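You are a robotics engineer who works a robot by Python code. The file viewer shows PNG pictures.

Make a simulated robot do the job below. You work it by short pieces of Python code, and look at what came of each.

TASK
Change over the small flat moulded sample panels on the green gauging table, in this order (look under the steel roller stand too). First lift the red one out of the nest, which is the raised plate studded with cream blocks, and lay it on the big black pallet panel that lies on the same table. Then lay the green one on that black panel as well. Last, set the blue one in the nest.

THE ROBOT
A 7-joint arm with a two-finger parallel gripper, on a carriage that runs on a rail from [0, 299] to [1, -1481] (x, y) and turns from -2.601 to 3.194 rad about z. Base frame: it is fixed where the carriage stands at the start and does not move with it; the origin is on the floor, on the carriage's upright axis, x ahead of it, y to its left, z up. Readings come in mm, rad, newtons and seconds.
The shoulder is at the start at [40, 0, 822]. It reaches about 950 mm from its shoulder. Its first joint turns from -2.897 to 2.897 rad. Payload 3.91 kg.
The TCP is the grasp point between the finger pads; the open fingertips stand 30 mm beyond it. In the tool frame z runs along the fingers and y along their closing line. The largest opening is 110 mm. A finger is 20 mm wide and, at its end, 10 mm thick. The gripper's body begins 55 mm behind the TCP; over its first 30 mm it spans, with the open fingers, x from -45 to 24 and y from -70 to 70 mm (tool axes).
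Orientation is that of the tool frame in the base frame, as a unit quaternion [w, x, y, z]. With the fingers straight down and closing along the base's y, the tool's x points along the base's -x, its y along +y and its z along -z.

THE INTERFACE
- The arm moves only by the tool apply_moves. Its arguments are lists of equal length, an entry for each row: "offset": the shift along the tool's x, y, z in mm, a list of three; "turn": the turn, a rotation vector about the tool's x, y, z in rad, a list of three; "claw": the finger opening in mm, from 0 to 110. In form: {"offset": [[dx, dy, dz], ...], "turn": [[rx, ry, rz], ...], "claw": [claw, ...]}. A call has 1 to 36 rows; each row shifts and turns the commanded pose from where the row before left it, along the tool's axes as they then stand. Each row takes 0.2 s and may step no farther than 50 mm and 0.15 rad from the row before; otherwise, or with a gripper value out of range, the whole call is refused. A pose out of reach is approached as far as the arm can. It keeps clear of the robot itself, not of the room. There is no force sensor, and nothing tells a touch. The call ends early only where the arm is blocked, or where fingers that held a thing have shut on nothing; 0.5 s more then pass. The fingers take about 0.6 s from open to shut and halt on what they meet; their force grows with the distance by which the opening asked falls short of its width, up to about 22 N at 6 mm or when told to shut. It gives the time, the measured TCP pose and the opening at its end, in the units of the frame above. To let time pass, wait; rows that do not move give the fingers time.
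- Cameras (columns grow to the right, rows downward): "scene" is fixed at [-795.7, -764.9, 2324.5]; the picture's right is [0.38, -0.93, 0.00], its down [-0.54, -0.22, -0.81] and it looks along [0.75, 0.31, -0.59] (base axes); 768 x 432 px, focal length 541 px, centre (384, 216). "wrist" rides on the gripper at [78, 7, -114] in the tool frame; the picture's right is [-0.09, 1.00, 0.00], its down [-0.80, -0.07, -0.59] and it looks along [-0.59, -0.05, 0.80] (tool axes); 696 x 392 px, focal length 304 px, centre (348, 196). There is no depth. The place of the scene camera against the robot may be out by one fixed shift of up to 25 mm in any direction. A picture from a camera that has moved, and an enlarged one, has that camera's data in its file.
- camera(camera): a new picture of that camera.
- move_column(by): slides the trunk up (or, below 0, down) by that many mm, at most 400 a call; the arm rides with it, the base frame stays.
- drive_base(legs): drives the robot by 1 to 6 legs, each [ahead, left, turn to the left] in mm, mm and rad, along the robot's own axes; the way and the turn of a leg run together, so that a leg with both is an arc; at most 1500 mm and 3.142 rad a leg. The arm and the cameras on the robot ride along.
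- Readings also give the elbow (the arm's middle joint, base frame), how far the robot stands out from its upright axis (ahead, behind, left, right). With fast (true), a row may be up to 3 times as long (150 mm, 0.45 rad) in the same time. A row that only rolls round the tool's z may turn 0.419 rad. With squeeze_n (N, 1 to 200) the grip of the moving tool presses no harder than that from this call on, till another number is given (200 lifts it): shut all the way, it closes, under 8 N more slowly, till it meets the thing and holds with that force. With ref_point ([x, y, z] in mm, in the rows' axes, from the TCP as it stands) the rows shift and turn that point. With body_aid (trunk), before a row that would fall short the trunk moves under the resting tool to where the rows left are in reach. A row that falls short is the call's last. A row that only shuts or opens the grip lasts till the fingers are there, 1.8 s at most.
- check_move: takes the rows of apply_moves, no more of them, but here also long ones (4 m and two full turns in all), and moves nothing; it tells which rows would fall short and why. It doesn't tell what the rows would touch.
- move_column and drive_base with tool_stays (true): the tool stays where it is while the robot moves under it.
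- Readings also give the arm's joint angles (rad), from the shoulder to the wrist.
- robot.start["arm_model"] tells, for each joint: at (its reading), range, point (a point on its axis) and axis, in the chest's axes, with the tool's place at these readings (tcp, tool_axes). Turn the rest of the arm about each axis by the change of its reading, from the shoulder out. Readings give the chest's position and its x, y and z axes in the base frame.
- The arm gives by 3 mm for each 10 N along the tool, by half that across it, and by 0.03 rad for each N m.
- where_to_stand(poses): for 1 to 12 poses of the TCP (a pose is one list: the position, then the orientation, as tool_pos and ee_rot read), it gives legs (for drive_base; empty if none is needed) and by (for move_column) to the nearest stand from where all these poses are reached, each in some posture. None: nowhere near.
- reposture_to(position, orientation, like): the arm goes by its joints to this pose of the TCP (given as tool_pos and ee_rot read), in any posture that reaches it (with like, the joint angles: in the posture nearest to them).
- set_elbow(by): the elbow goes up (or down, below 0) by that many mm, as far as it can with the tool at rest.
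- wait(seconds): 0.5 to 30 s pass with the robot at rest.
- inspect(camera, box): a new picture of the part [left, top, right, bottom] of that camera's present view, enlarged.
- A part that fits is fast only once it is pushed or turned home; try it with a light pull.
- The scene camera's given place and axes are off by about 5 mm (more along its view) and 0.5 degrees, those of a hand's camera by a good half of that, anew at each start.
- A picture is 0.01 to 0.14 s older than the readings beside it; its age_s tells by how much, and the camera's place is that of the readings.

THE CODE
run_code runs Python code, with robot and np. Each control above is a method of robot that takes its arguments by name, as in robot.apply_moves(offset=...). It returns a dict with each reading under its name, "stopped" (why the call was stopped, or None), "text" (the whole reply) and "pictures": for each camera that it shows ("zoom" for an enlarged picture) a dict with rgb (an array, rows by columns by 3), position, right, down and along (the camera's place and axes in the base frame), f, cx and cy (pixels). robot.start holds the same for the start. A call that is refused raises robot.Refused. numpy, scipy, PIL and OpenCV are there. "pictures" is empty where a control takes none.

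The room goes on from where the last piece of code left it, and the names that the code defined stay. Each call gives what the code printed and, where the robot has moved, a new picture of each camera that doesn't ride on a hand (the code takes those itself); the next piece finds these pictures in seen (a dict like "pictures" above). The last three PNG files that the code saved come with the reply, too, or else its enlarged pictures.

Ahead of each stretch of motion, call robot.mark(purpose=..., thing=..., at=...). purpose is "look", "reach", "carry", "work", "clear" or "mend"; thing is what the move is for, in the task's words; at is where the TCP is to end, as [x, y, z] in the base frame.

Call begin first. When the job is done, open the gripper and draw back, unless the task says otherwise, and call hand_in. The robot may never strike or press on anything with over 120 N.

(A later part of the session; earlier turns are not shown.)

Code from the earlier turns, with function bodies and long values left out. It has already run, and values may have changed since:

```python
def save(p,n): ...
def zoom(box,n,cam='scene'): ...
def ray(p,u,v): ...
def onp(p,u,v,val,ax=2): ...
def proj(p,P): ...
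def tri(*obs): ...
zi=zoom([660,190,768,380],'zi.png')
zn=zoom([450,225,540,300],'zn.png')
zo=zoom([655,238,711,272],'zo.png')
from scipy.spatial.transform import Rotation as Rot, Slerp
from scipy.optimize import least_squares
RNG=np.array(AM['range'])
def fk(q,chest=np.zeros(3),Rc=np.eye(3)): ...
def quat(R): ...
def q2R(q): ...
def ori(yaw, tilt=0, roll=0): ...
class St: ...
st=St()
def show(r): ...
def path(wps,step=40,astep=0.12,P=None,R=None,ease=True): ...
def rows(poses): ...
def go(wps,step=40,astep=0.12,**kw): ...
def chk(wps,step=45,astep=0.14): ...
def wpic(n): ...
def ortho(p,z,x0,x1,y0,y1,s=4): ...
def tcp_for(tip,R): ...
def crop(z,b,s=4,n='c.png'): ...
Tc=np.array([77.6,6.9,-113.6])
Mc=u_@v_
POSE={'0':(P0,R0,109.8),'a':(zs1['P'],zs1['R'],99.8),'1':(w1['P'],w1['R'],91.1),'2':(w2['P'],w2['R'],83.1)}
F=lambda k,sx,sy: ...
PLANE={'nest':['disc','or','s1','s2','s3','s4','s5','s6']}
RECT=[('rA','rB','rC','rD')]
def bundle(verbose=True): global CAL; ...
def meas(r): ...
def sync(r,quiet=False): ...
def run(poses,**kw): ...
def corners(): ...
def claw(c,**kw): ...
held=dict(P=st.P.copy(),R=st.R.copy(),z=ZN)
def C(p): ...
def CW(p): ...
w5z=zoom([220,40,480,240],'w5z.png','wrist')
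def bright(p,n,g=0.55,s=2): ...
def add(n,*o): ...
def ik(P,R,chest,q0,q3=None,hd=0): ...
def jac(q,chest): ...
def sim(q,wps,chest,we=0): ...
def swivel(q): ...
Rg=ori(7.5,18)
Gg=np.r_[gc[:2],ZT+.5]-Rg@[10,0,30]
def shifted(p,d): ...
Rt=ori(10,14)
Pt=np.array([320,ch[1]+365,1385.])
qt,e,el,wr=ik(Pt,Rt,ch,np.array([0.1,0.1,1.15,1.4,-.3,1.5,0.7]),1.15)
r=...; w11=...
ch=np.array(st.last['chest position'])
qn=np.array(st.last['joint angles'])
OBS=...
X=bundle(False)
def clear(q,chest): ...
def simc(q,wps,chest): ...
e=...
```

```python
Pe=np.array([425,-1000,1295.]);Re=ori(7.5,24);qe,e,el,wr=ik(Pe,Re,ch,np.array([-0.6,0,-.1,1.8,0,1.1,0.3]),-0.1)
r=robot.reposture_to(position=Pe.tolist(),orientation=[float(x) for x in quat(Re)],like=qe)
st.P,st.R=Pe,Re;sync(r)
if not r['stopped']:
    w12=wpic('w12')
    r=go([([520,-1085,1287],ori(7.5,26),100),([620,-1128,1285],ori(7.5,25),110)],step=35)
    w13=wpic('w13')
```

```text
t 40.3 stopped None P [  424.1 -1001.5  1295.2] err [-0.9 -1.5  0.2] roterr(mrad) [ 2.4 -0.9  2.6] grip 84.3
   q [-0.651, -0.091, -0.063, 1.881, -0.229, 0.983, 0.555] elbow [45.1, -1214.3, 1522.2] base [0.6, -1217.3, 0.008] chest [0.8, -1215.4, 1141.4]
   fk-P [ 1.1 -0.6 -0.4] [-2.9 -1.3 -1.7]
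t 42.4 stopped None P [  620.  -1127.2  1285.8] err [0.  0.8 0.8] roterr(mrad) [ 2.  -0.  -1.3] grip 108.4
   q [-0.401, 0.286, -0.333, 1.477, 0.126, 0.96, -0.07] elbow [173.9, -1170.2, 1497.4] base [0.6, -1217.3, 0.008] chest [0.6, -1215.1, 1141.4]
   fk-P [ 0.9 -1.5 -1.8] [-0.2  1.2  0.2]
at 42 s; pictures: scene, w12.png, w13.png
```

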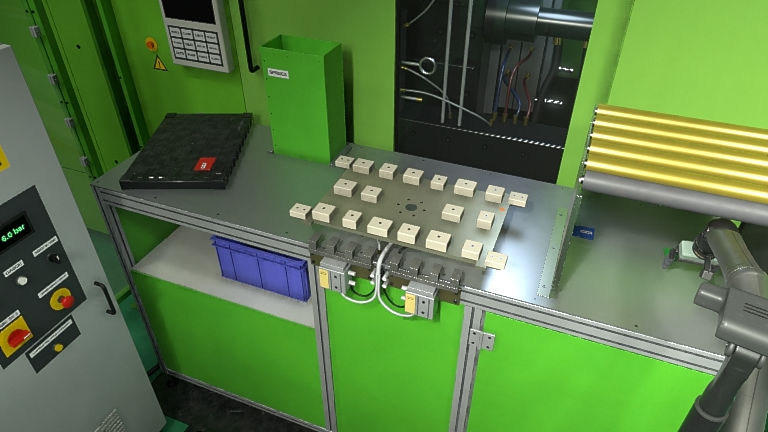

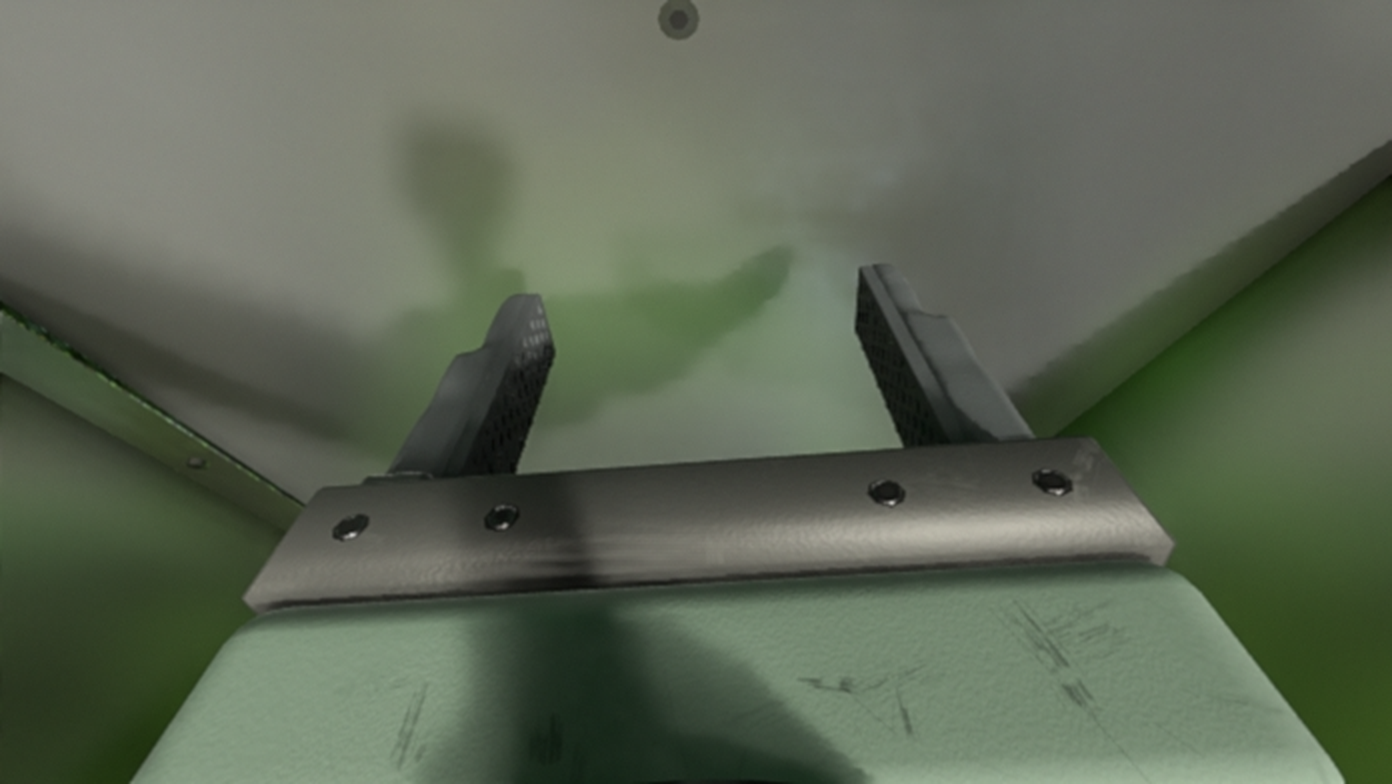

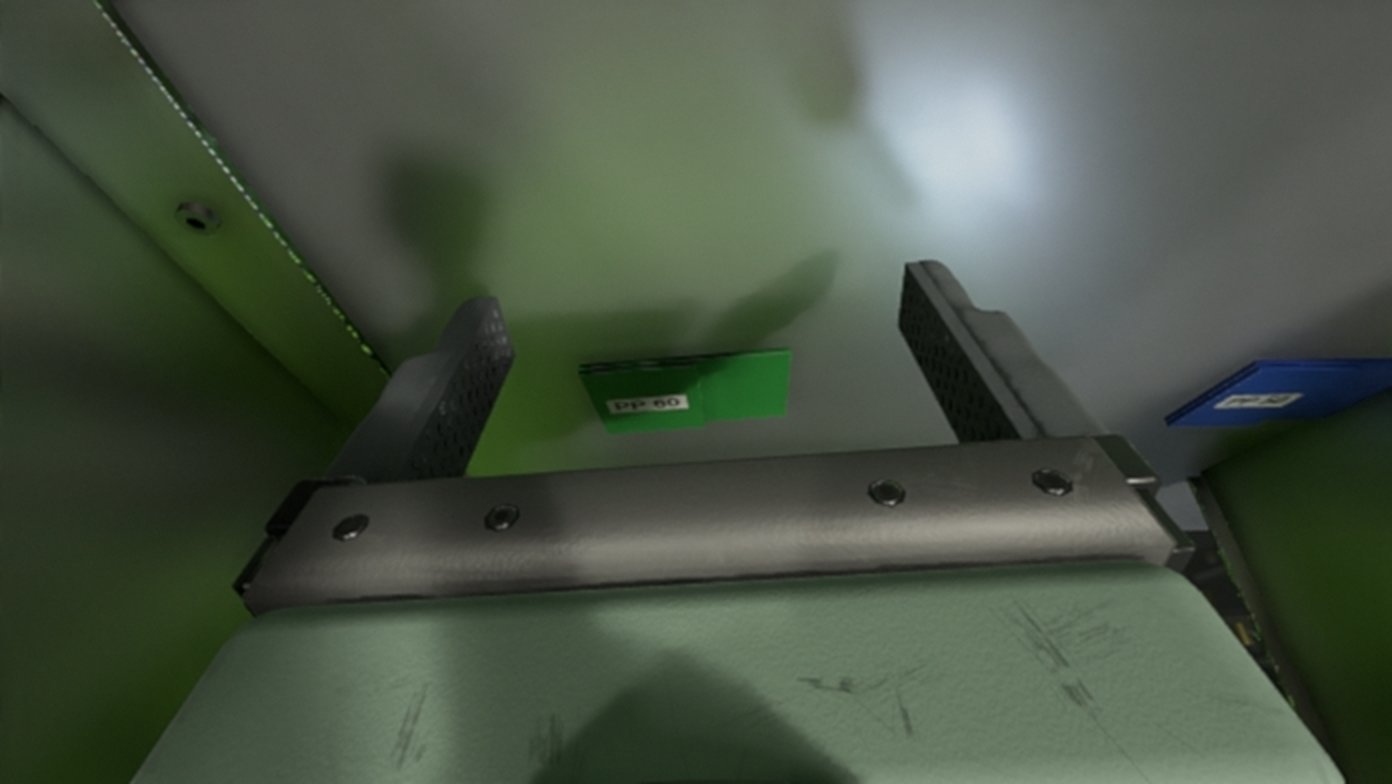

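```python
w13g=zoom([270,150,420,235],'w13g.png','wrist')
w13b=zoom([560,160,696,250],'w13b.png','wrist');bright(w13b,'w13b.png')
POSE['12']=(w12['P'],w12['R'],84.3);POSE['13']=(w13['P'],w13['R'],108.4)
add('t1',('12',w12,678,19))
add('gA',('13',w13,788,415));add('gB',('13',w13,790,352));add('gC',('13',w13,580,373));add('gD',('13',w13,609,433))
OBS+=[('S',zo,'gA',131,121),('S',zo,'gB',167,270),('S',zo,'gC',567,320),('S',zo,'gD',521,168)]
RECT.append(('gA','gB','gC','gD'))
X=bundle(False);print([X[k] for k in RECT[1]],X['t1'])
def panel(k):
    c=np.mean([X[n] for n in RECT[k]],0);a,b,c_,d=[X[n] for n in RECT[k]];v=a+b-c_-d;return c,np.degrees(np.arctan2(v[1],v[0]))
gc,ga=panel(1);print(gc,ga)
ZT=X['t1'][2]
Rg=ori(ga-90,16);hg=np.array([np.cos(np.radians(ga-90)),np.sin(np.radians(ga-90)),0])
Gg=np.r_[gc[:2],ZT+.8]-5*hg-Rg@[10,0,30]
wp=[(Gg+[-30,-4,26],ori(ga-90,19)),(Gg+[0,0,12],Rg)]
chk(wp+[(Gg,Rg)]);simc(st.last['joint angles'],wp,st.last['chest position'])
```

```text
rms 0.4865400485829377 scene [-2.3 19.9  1.8 -6.1  8.8 -4.6] wrist [ 4.1 -1.1 -4.3 -2.2  1.8  0.9] finger [-0.4  0.8  0.5] panel [-1.2 -1. ]
[array([  764.5, -1073.9,  1224.1]), array([  706.3, -1081.8,  1224.1]), array([  718.5, -1169.9,  1227. ]), array([  776.8, -1162.4,  1227. ])] [  384.7 -1005.6  1219.5]
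[  741.5 -1122.   1225.6] 97.8986306090884
every row is in reach
[-0.24, 0.78, -0.3, 0.7, 0.23, 1.4, -0.09] [  328.9 -1156.   1384.8] 13.3 {'L': 260, 'R': 49, 'roll': 28, 'tab': 89, 'mast': 202} lim 0.6
at 42 s; pictures: scene, w13g.png, w13b.png
```

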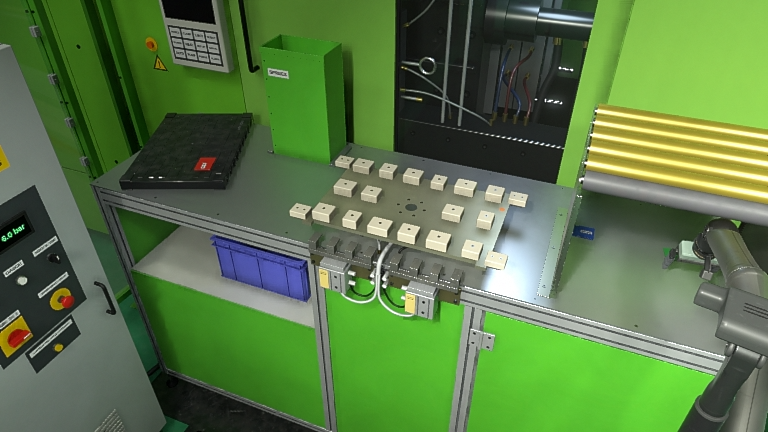

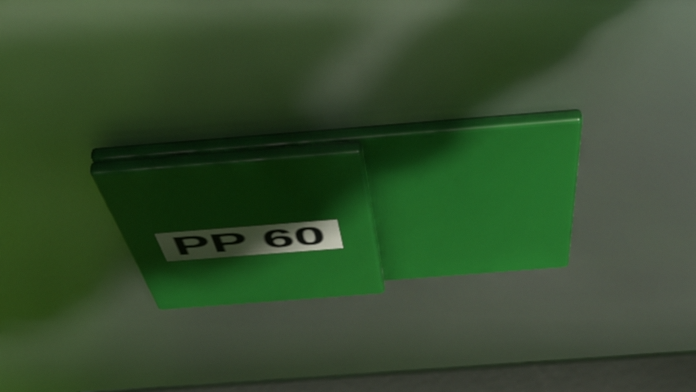

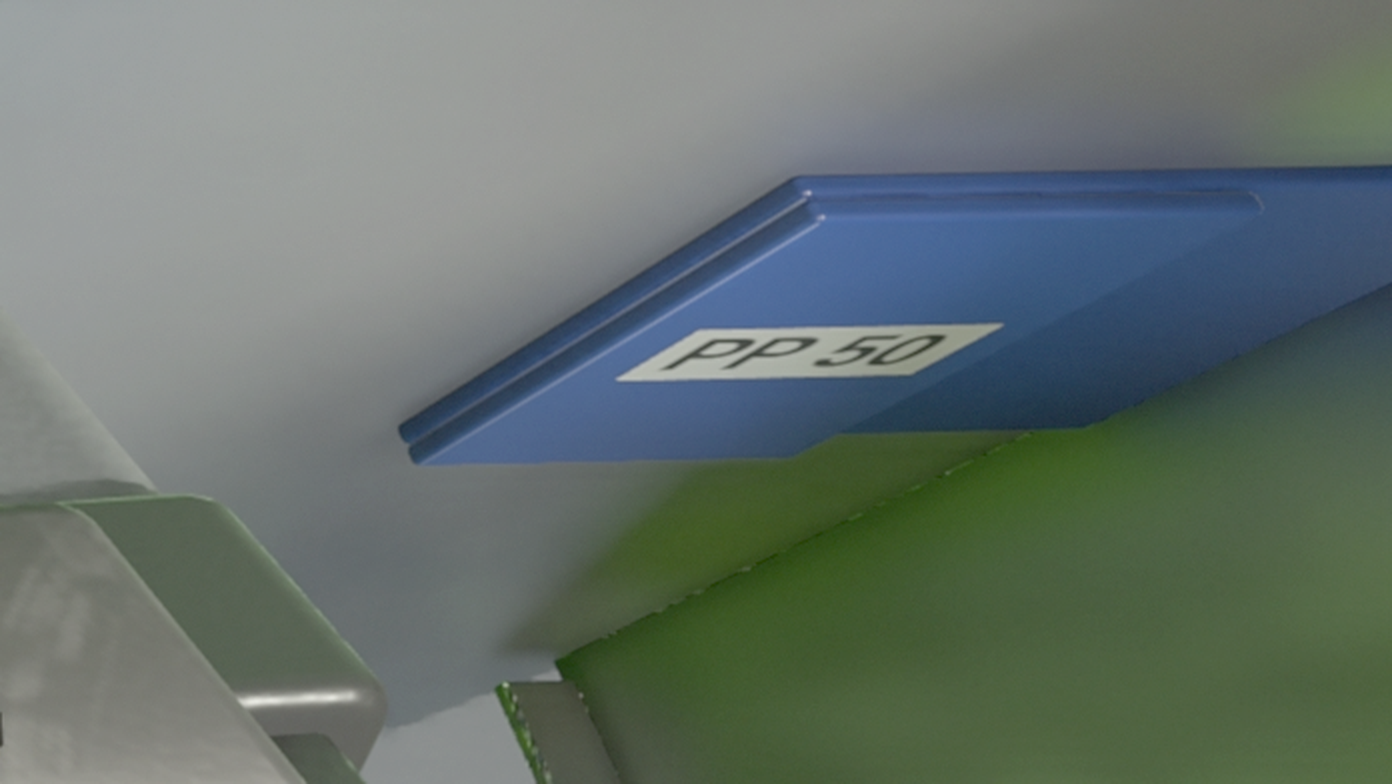

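```python
robot.mark(purpose='reach',thing='green sample panel',at=Gg.tolist())
r=go(wp,step=25)
print(corners())
w14=wpic('w14');w14z=zoom([220,80,480,230],'w14z.png','wrist');bright(w14z,'w14z.png',0.7)
```

```text
t 44.0 stopped None P [  738.7 -1122.2  1263. ] err [ 0.8  0.3 -0.9] roterr(mrad) [-7.4  1.2  0.6] grip 108.4
   q [-0.229, 0.789, -0.286, 0.689, 0.218, 1.405, -0.084] elbow [330.5, -1155.2, 1382.9] base [0.6, -1217.3, 0.008] chest [0.7, -1215.4, 1141.4]
   fk-P [ 0.1 -0.6  0.1] [-0.7 -0.5 -0.6]
[array([  729.9, -1068.9,  1231. ]), array([  744.8, -1176.3,  1231.8]), array([  748.9, -1066.2,  1236.5]), array([  763.9, -1173.6,  1237.3])]
at 44 s; pictures: scene, w14.png, w14z.png
```

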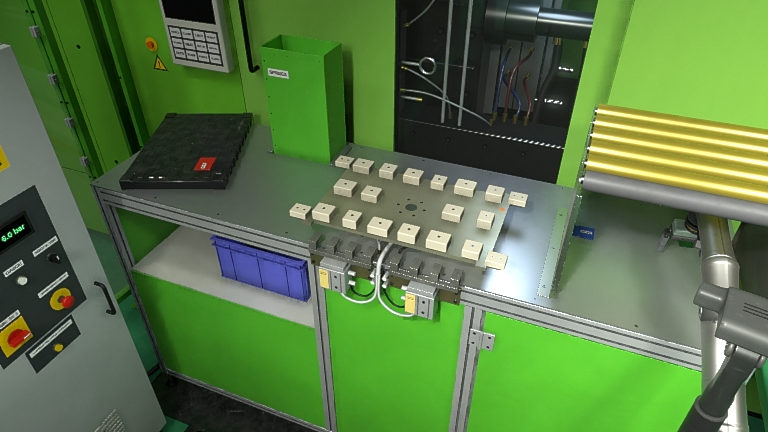

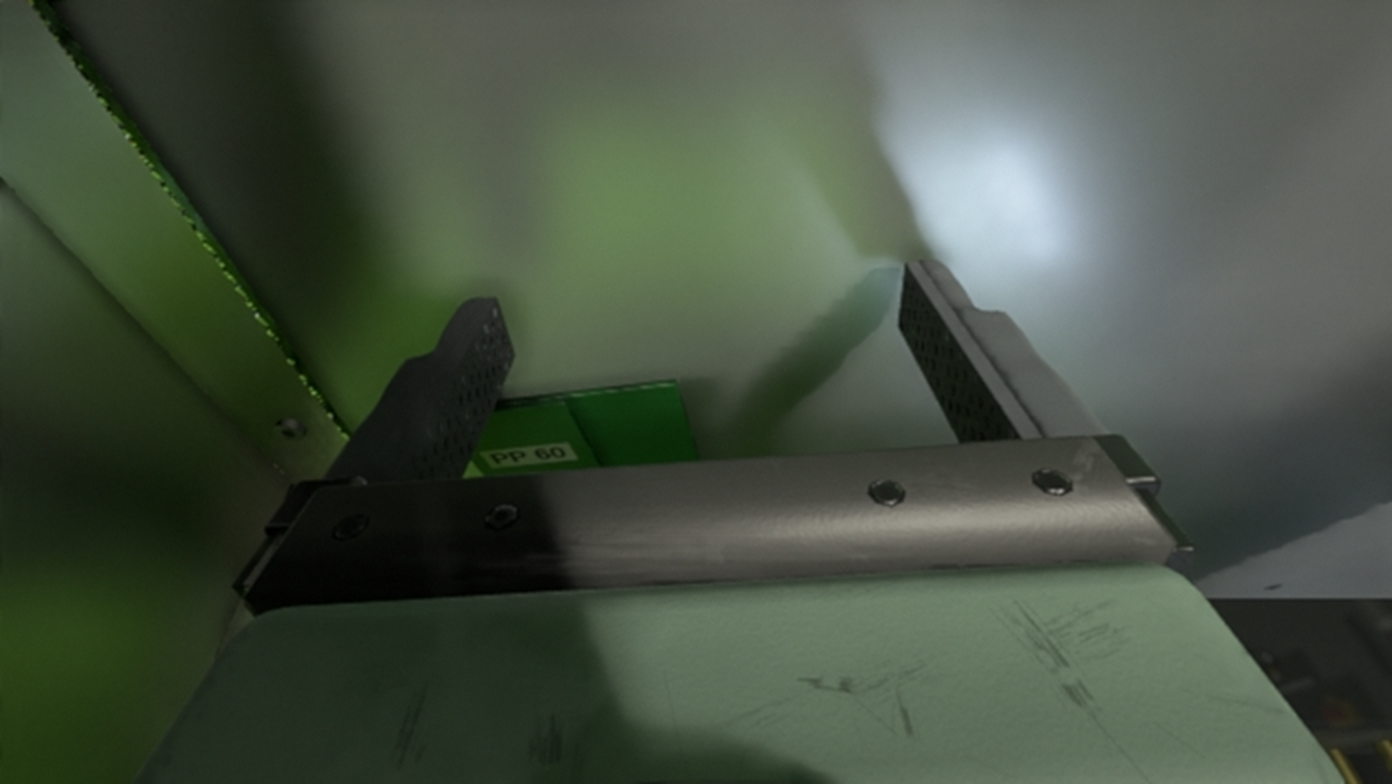

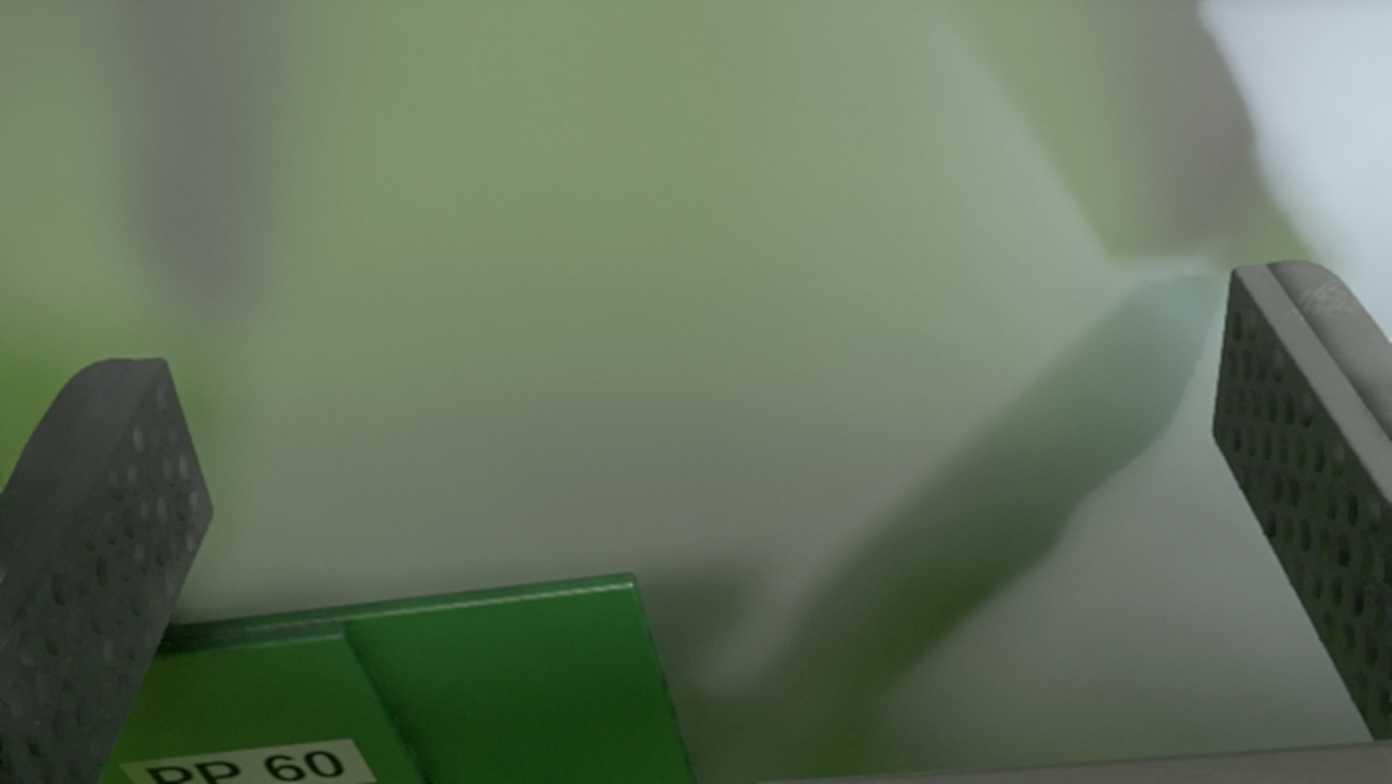

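```python
print(r['text'])
w14g=zoom([220,170,370,250],'w14g.png','wrist');bright(w14g,'w14g.png',0.7)
print([onp(CW(w14z),u/2,v/2,z) for u,v,z in[(636,583,1223),(693,782,1223),(343,634,1225.7),(160,655,1225.7)]])
zs=zoom([540,180,768,330],'zs.png')
```

```text
time_s: 44.0
tool_pos: [738.7, -1122.2, 1263.0]
ee_rot: [0.138, -0.069, 0.988, 0.006]
grip_width: 108.4
joint angles: [-0.229, 0.789, -0.286, 0.689, 0.218, 1.405, -0.084]
elbow: [330.5, -1155.2, 1382.9]
joints allow a turn about the tool's z of: [3.142, -3.142]
trunk travel left (down, up): [-587.0, 3.0]
robot x, y, heading: [0.6, -1217.3, 0.008]
stands out: [767.0, 209.0, 1725.0, 477.0]
chest position: [0.7, -1215.4, 1141.4]
chest axes: [[1.0, 0.0079, 0.0002], [-0.0079, 1.0, 0.0001], [-0.0002, -0.0001, 1.0]]
[array([  792.1, -1127.5,  1223. ]), array([  842.3, -1117.1,  1223. ]), array([  800.8, -1166.9,  1225.7]), array([  806.3, -1192.4,  1225.7])]
at 44 s; pictures: w14g.png, zs.png
```

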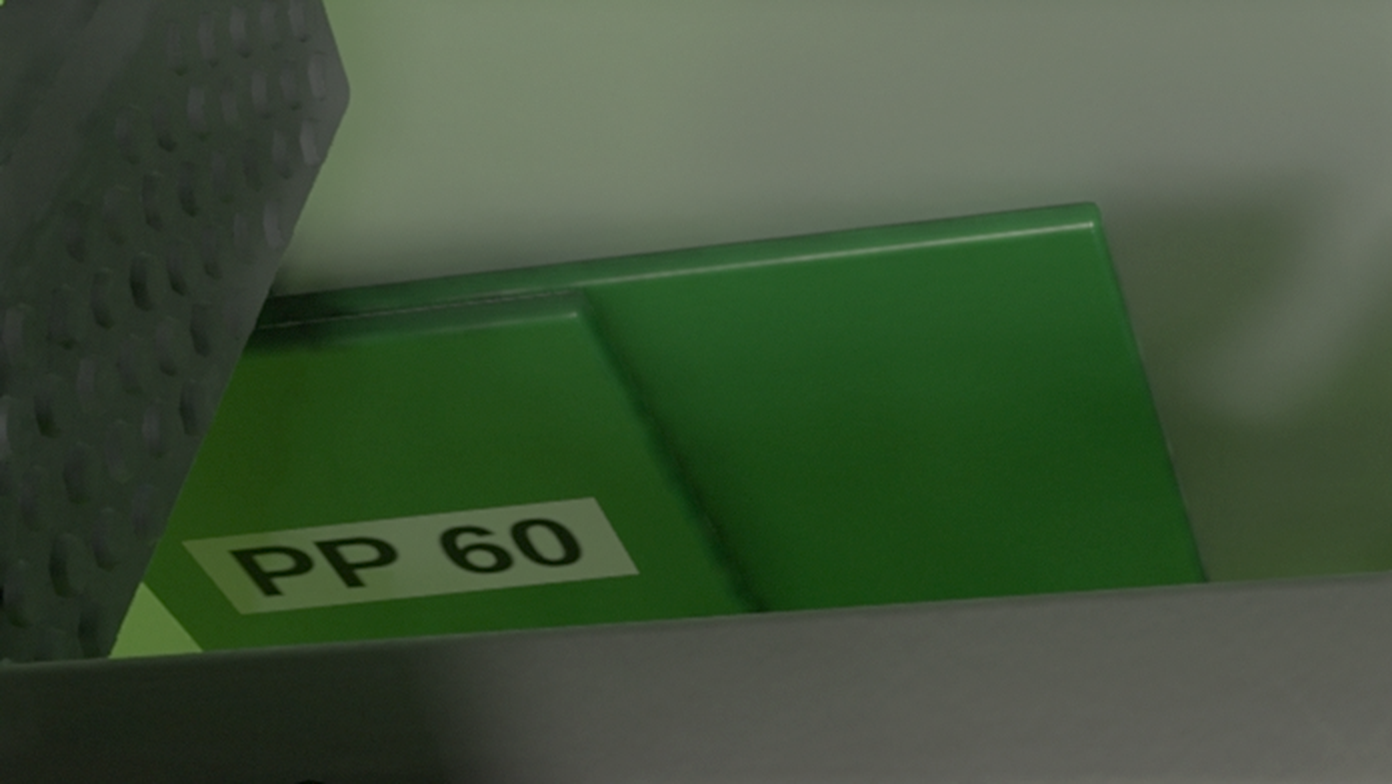

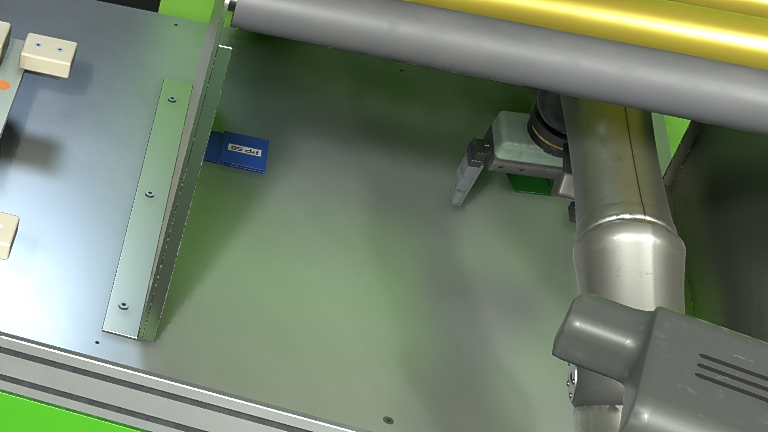

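```python
print(onp(C(zs),514,190,1223))
pB=onp(CW(w14g),1098/2,223/2,1223);pE=onp(CW(w14g),1203/2,580/2,1223);pF=onp(CW(w14g),600/2,283/2,1223)
a1=np.degrees(np.arctan2(*(pE-pB)[1::-1]));a2=np.degrees(np.arctan2(*(pF-pB)[1::-1]))+90;ah=(a1+a2)/2
def hv(a): return np.array([np.cos(np.radians(a)),np.sin(np.radians(a)),0])
gc=pB+29.5*hv(ah)+44.6*hv(ah-90);print(pB,a1,a2,gc,onp(CW(w14g),200/2,650/2,1225.7))
ZT=1220.3
Rg=ori(ah,35);Gg=np.r_[gc[:2],ZT]-1.5*hv(ah)-Rg@[10,0,30]
Rm=ori(ah-1,25)
wp=[(np.r_[gc[:2],ZT+16]-55*hv(ah)-Rm@[10,0,30],Rm),(Gg+[0,0,10],Rg)]
chk(wp+[(Gg,Rg)]);simc(st.last['joint angles'],wp+[(Gg,Rg)],st.last['chest position'])
```

```text
[  794.4 -1123.9  1223. ]
[  792.4 -1127.7  1223. ] 11.91242331758597 12.491887329767565 [  830.6 -1165.   1223. ] [  852.7 -1206.8  1225.7]
every row is in reach
[-0.11, 0.84, -0.21, 0.71, 0.32, 1.02, -0.28] [  346.9 -1188.8  1368.1] 9.9 {'L': 275, 'R': 1, 'roll': 63, 'tab': 57, 'mast': 342} lim 0.57
at 44 s; pictures: scene
```

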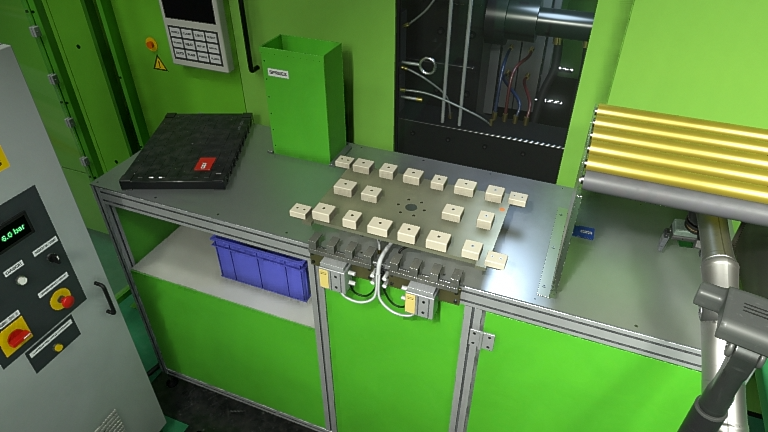

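```python
wl=[onp(CW(w14),0,91,1224),onp(CW(w14),140,235,1224),onp(CW(w13),0,48,1224)];print(wl)
if max(p[1] for p in wl)<-1274:
    robot.mark(purpose='reach',thing='green sample panel',at=Gg.tolist())
    r=go(wp,step=16,astep=0.06)
    print(corners())
    w15=wpic('w15');w15z=zoom([220,80,480,230],'w15z.png','wrist');bright(w15z,'w15z.png',0.7)
```

```text
[array([  718.7, -1290.3,  1224. ]), array([  852.5, -1289.2,  1224. ]), array([  594.2, -1287.6,  1224. ])]
t 46.2 stopped None P [  821.9 -1167.2  1260.4] err [ 1.6  0.  -0.2] roterr(mrad) [ 4.4 -3.6 -5.8] grip 108.4
   q [-0.098, 0.846, -0.208, 0.663, 0.312, 1.045, -0.267] elbow [350.5, -1192.3, 1367.5] base [0.6, -1217.3, 0.008] chest [0.5, -1215.3, 1141.4]
   fk-P [-1.   0.2  1.3] [-0.4 -1.2  2. ]
[array([  819.7, -1112.2,  1230.3]), array([  842. , -1218.3,  1229.9]), array([  835.7, -1108.9,  1241.9]), array([  858. , -1214.9,  1241.5])]
at 46 s; pictures: scene, w15.png, w15z.png
```

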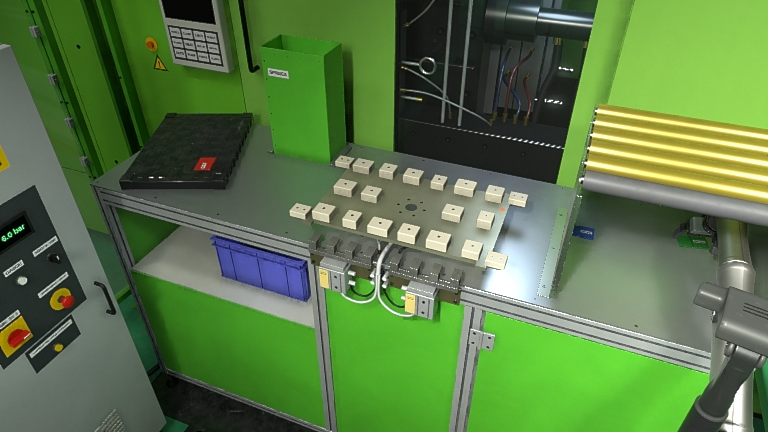

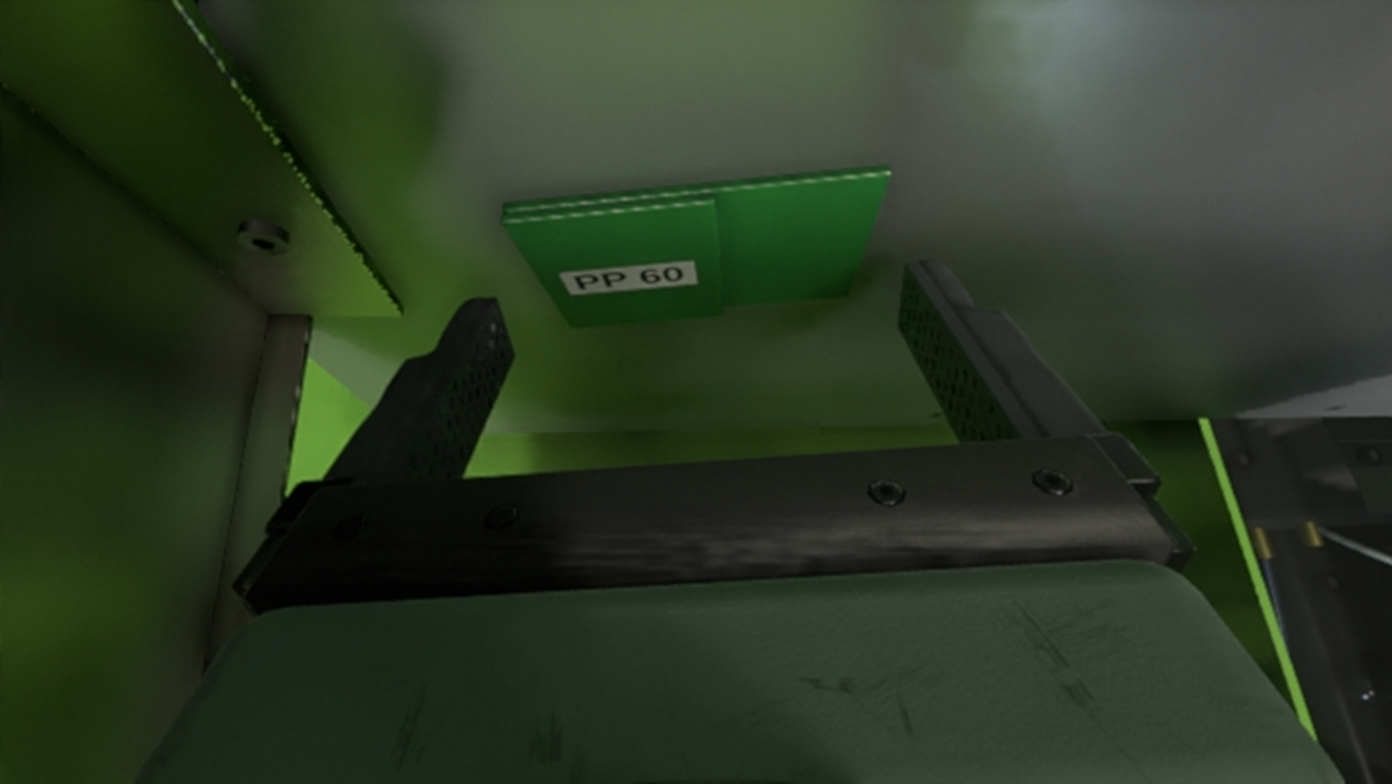

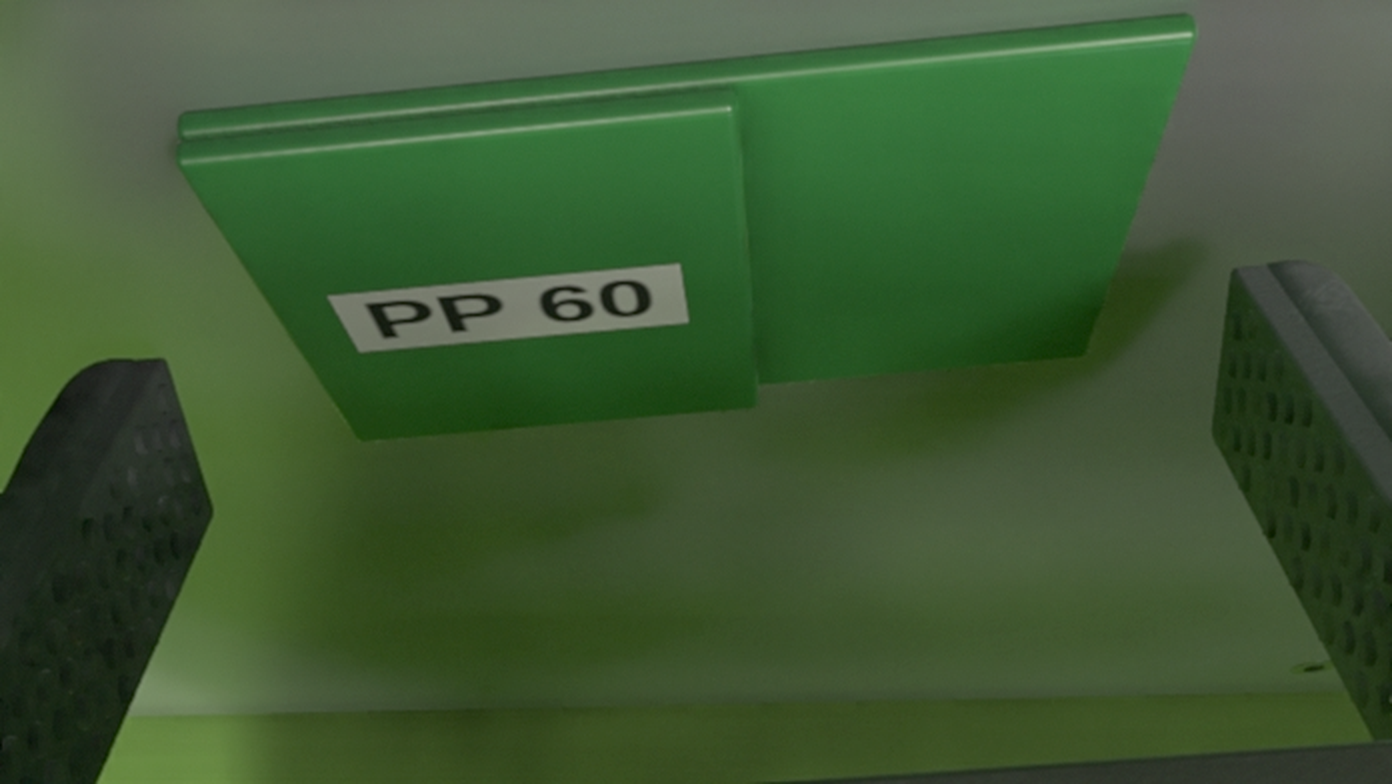

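```python
def camtool(p):
    q=dict(p);q['position']=Tc+CAL[6:9];M=Rot.from_rotvec(CAL[9:12]/1000).as_matrix()@Mc;q['right'],q['down'],q['along']=M.T;return q
def fitpanel(p,uv,P,R,x0,free=False,L=89.,W=58.8):
    # corners: thin right, thin left, thick left, thick right (looking from thick to thin end)
    M=np.array([[L/2,-W/2,2.7],[L/2,W/2,2.7],[-L/2,W/2,5.4],[-L/2,-W/2,5.4],[5,W/2,5.4],[5,-W/2,5.4]]);ct=camtool(p)
    idx=[i for i,u in enumerate(uv) if u is not None];U=np.array([uv[i] for i in idx],float)
    def f(x):
        Rp_=Rot.from_euler('ZYX',[x[3]]+(list(x[4:]) if free else [0,0]),degrees=True).as_matrix()
        return (proj(ct,(M[idx]@Rp_.T+x[:3]-P)@R)-U).ravel()
    s=least_squares(f,np.r_[x0,[0,0]] if free else np.array(x0,float));print('fit',s.x,'rms',round(np.sqrt(np.mean(s.fun**2)),2));return s.x
uv=np.array([(1087,355),(1194,36),(179,163),(362,441)])/2
xg=fitpanel(w15z,uv,st.P,st.R,[830,-1165,1220,102]);fitpanel(w15z,uv,st.P,st.R,[830,-1165,1220,102],True)
print('red at grasp');fitpanel(w5z,[(274,345),(449,333),(463,77),(207,101)],held['P'],held['R'],[641,-111,1299,-29])
ct=camtool(w15z)
print([2*proj(ct,[sx*9.6,sy*(54.2+.8),30.5]) for sx in(1,-1) for sy in(-1,1)])
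print(corners())
```

```text
fit [  833.  -1163.1  1220.2   102.5] rms 0.6
fit [  833.1 -1163.   1220.2   102.5     0.     -0.4] rms 0.23
red at grasp
fit [ 641.6 -111.7 1298.7  -28.8] rms 0.59
[array([162.1, 358.5]), array([1233.8,  269.1]), array([211.3, 512.9]), array([1213.4,  434.4])]
[array([  819.7, -1112.2,  1230.3]), array([  842. , -1218.3,  1229.9]), array([  835.7, -1108.9,  1241.9]), array([  858. , -1214.9,  1241.5])]
at 46 s; pictures: none, as the robot has not moved
```

```python
ah=xg[3]-90
Rg=Rot.from_rotvec(-0.003*hv(ah)).as_matrix()@ori(ah,35)
Gg=np.r_[xg[:2],xg[2]-0.1]-1.0*hv(ah)-Rg@[10,0,30]
r=go([(Gg,Rg,110)],step=6)
print(corners())
w16z=zoom([220,80,480,230],'w16z.png','wrist');bright(w16z,'w16z.png',0.7)
```

```text
t 47.0 stopped None P [  821.3 -1165.7  1252. ] err [-1.9 -0.6  1.6] roterr(mrad) [ 1.  -1.7 -4.1] grip 107.9
   q [-0.103, 0.845, -0.208, 0.691, 0.309, 1.025, -0.276] elbow [349.1, -1187.7, 1365.5] base [0.6, -1217.4, 0.006] chest [0.8, -1215.3, 1141.5]
   fk-P [-0.  -0.3 -0.5] [-1.5  3.7  0.2]
[array([  818.7, -1111.1,  1221.6]), array([  841.6, -1216.6,  1221.8]), array([  834.7, -1107.6,  1233.1]), array([  857.6, -1213.1,  1233.3])]
at 47 s; pictures: scene, w16z.png
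```

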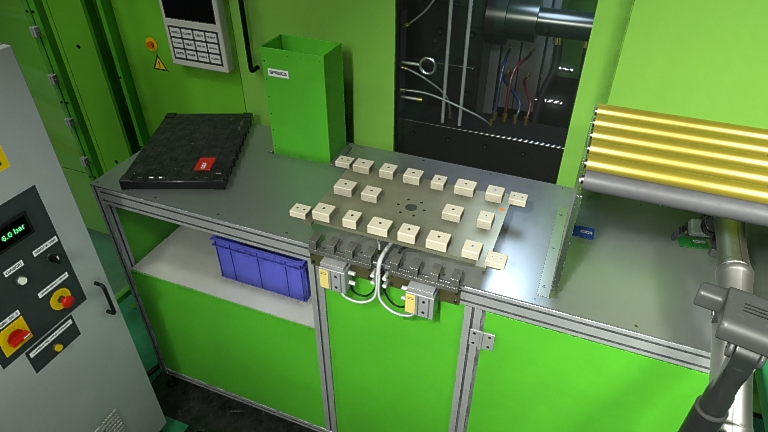

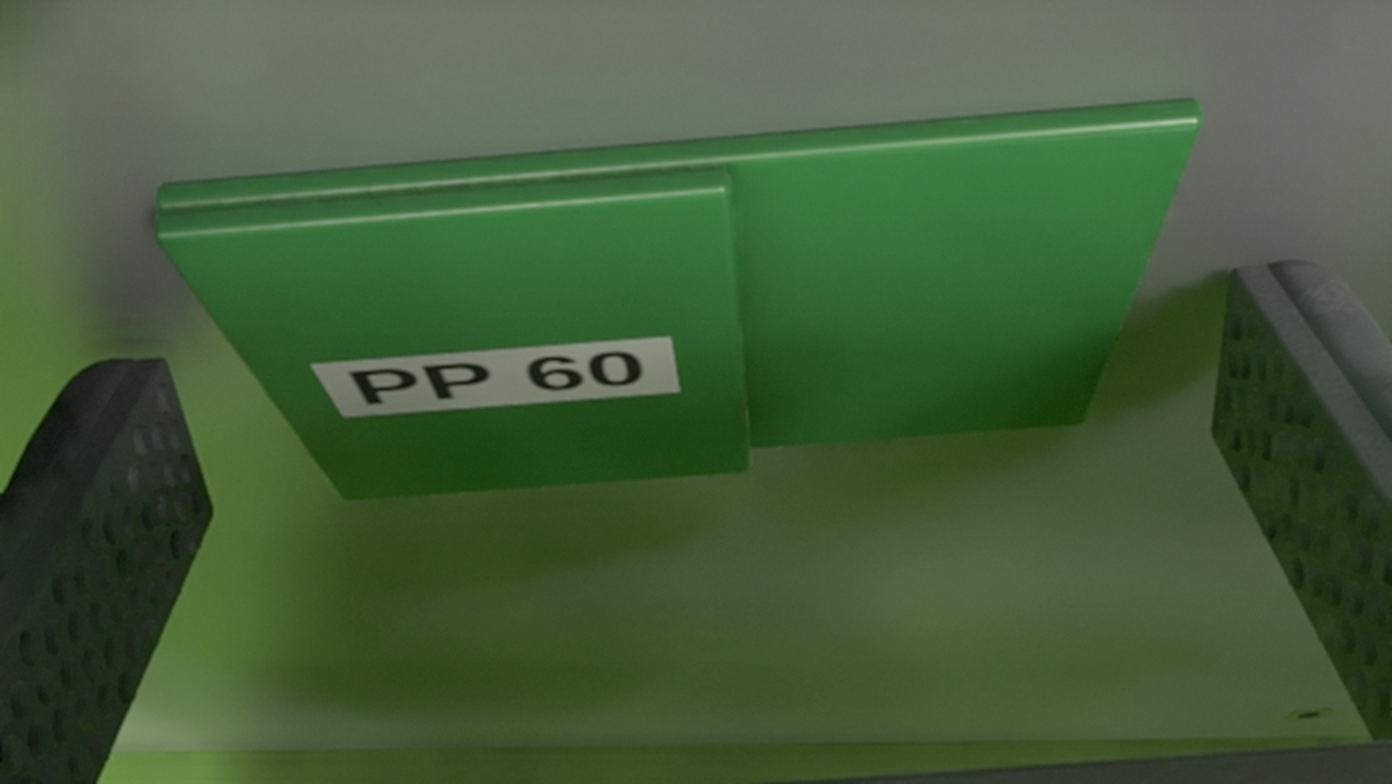

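```python
uv=np.array([(1085,423),(1201,123),(157,240),(345,500)])/2
xg=fitpanel(w16z,uv,st.P,st.R,[830,-1165,1220,102]);fitpanel(w16z,uv,st.P,st.R,[830,-1165,1220,102],True)
gap=(st.P+st.R@[9.6,45,30.5])[2]-xg[2];print(gap)
if gap<0.9:
    r=claw(0)
    w17z=zoom([220,80,480,230],'w17z.png','wrist');bright(w17z,'w17z.png',0.7)
```

```text
fit [  831.7 -1163.1  1220.6   102.2] rms 0.23
fit [  831.7 -1163.1  1220.6   102.3    -0.     -0.1] rms 0.06
0.8564279402582997
t 48.0 stopped None P [  821.  -1165.7  1251.8] err [-0.3  0.  -0.2] roterr(mrad) [1.8 2.1 6.9] grip 89.0
   q [-0.098, 0.845, -0.202, 0.689, 0.311, 1.026, -0.284] elbow [350.9, -1189.0, 1366.1] base [0.6, -1217.4, 0.008] chest [0.8, -1215.2, 1141.4]
   fk-P [ 0.4 -0.9  0.3] [-1.3  0.1 -0.6]
at 48 s; pictures: scene, w17z.png
```

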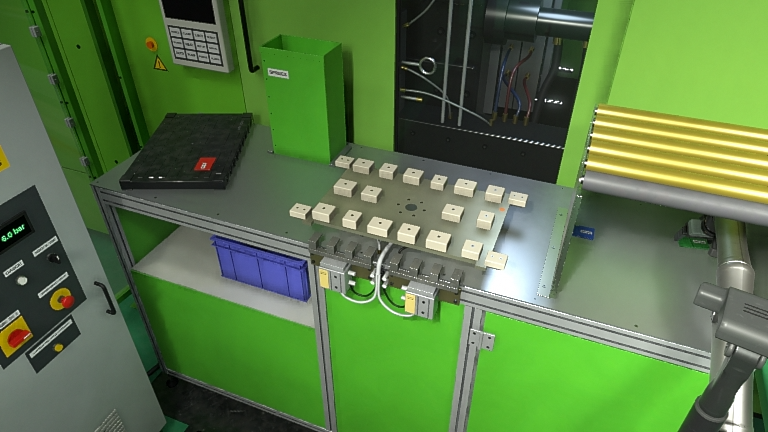

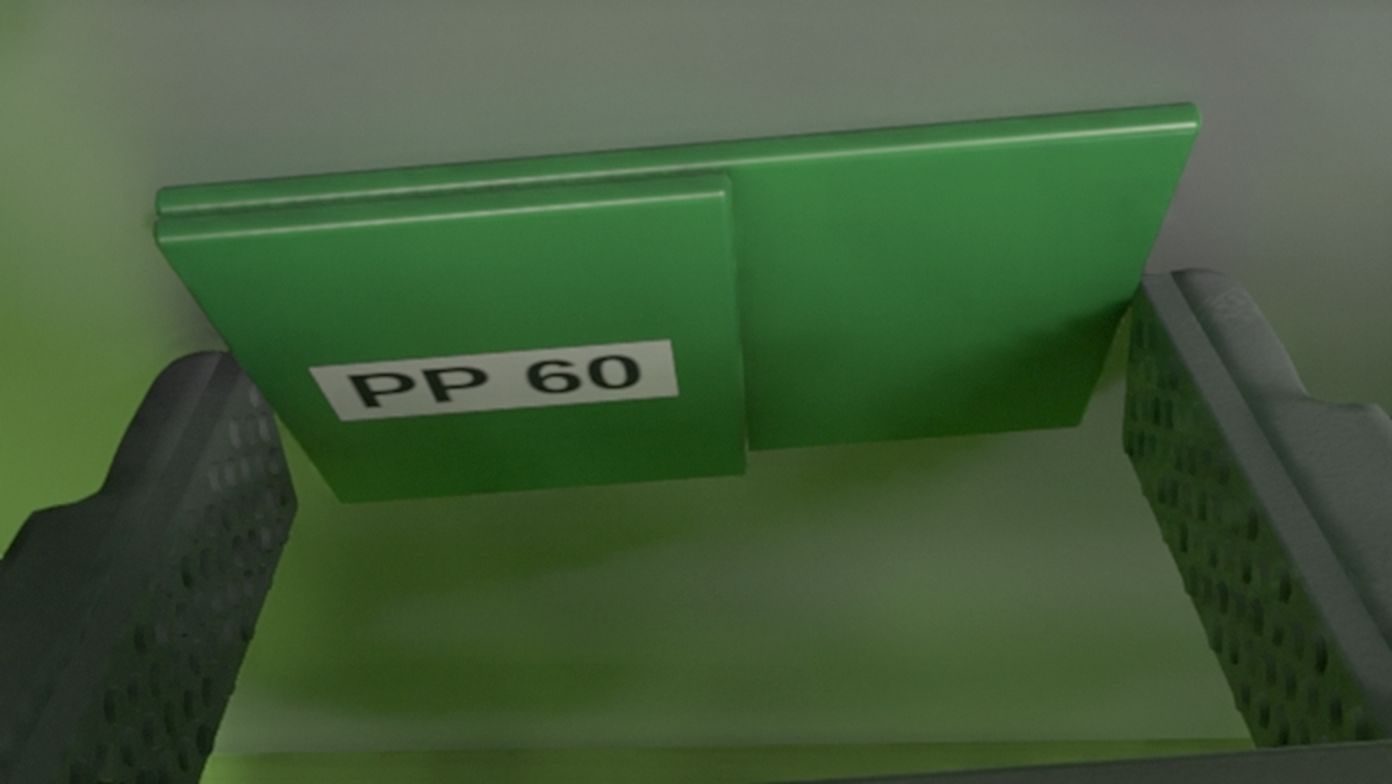

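```python
heldg=dict(P=st.P.copy(),R=st.R.copy(),z=xg[2])
def Rz(a): return Rot.from_euler('z',a,degrees=True).as_matrix()
def Rgh(a): return Rz(a-12.3)@heldg['R']
robot.mark(purpose='carry',thing='green sample panel',at=[560,680,1292])
r=go([(st.P+[-8,2,14],Rgh(12.3)),([740,-1140,1275],Rgh(12.3)),([600,-1075,1280],Rgh(12.3))],step=22)
w18z=zoom([220,80,480,230],'w18z.png','wrist');bright(w18z,'w18z.png',0.7);w18=wpic('w18')
ch=np.array(st.last['chest position'])
for yy in(-830,-790):
  wp=[([450,-970,1295],Rgh(12.3)),([350,-890,1335],Rgh(12.3)),([305,yy,1392],Rgh(12.3))]
  q_=simc(st.last['joint angles'],wp,ch)
  print(sim(q_,[([480,690,1370],Rgh(20)),([560,690,1292],Rgh(23))],[0,270,1141.5]))
```

```text
t 51.0 stopped None P [  599.1 -1075.5  1278.2] err [-0.9 -0.5 -1.8] roterr(mrad) [-2.6  6.1 -0.6] grip 89.0
   q [-0.452, 0.176, -0.241, 1.674, 0.052, 0.688, -0.016] elbow [136.9, -1178.0, 1509.2] base [0.6, -1217.3, 0.008] chest [0.8, -1215.2, 1141.4]
   fk-P [ 0.8 -0.   1.7] [ 1.3 -4.1  1.6]
[-0.93, -0.02, 0.24, 1.59, -0.51, 1.23, 1.04] [   50.2 -1187.5  1522.2] 0.5 {'L': 67, 'R': 97, 'roll': 50, 'tab': 87, 'mast': 84} lim 0.64
([-0.64, 0.44, 0.15, 1.27, -0.34, 0.88, 0.49], array([ 193.2,  390.4, 1470. ]))
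[-0.96, 0.08, 0.28, 1.48, -0.56, 1.27, 1.09] [   70.6 -1154.8  1517.3] -1.7 {'L': 69, 'R': 97, 'roll': 50, 'tab': 87, 'mast': 85} lim 0.64
([-0.62, 0.44, 0.17, 1.27, -0.35, 0.88, 0.5], array([ 194.9,  388.7, 1469.8]))
at 51 s; pictures: scene, w18z.png, w18.png
```

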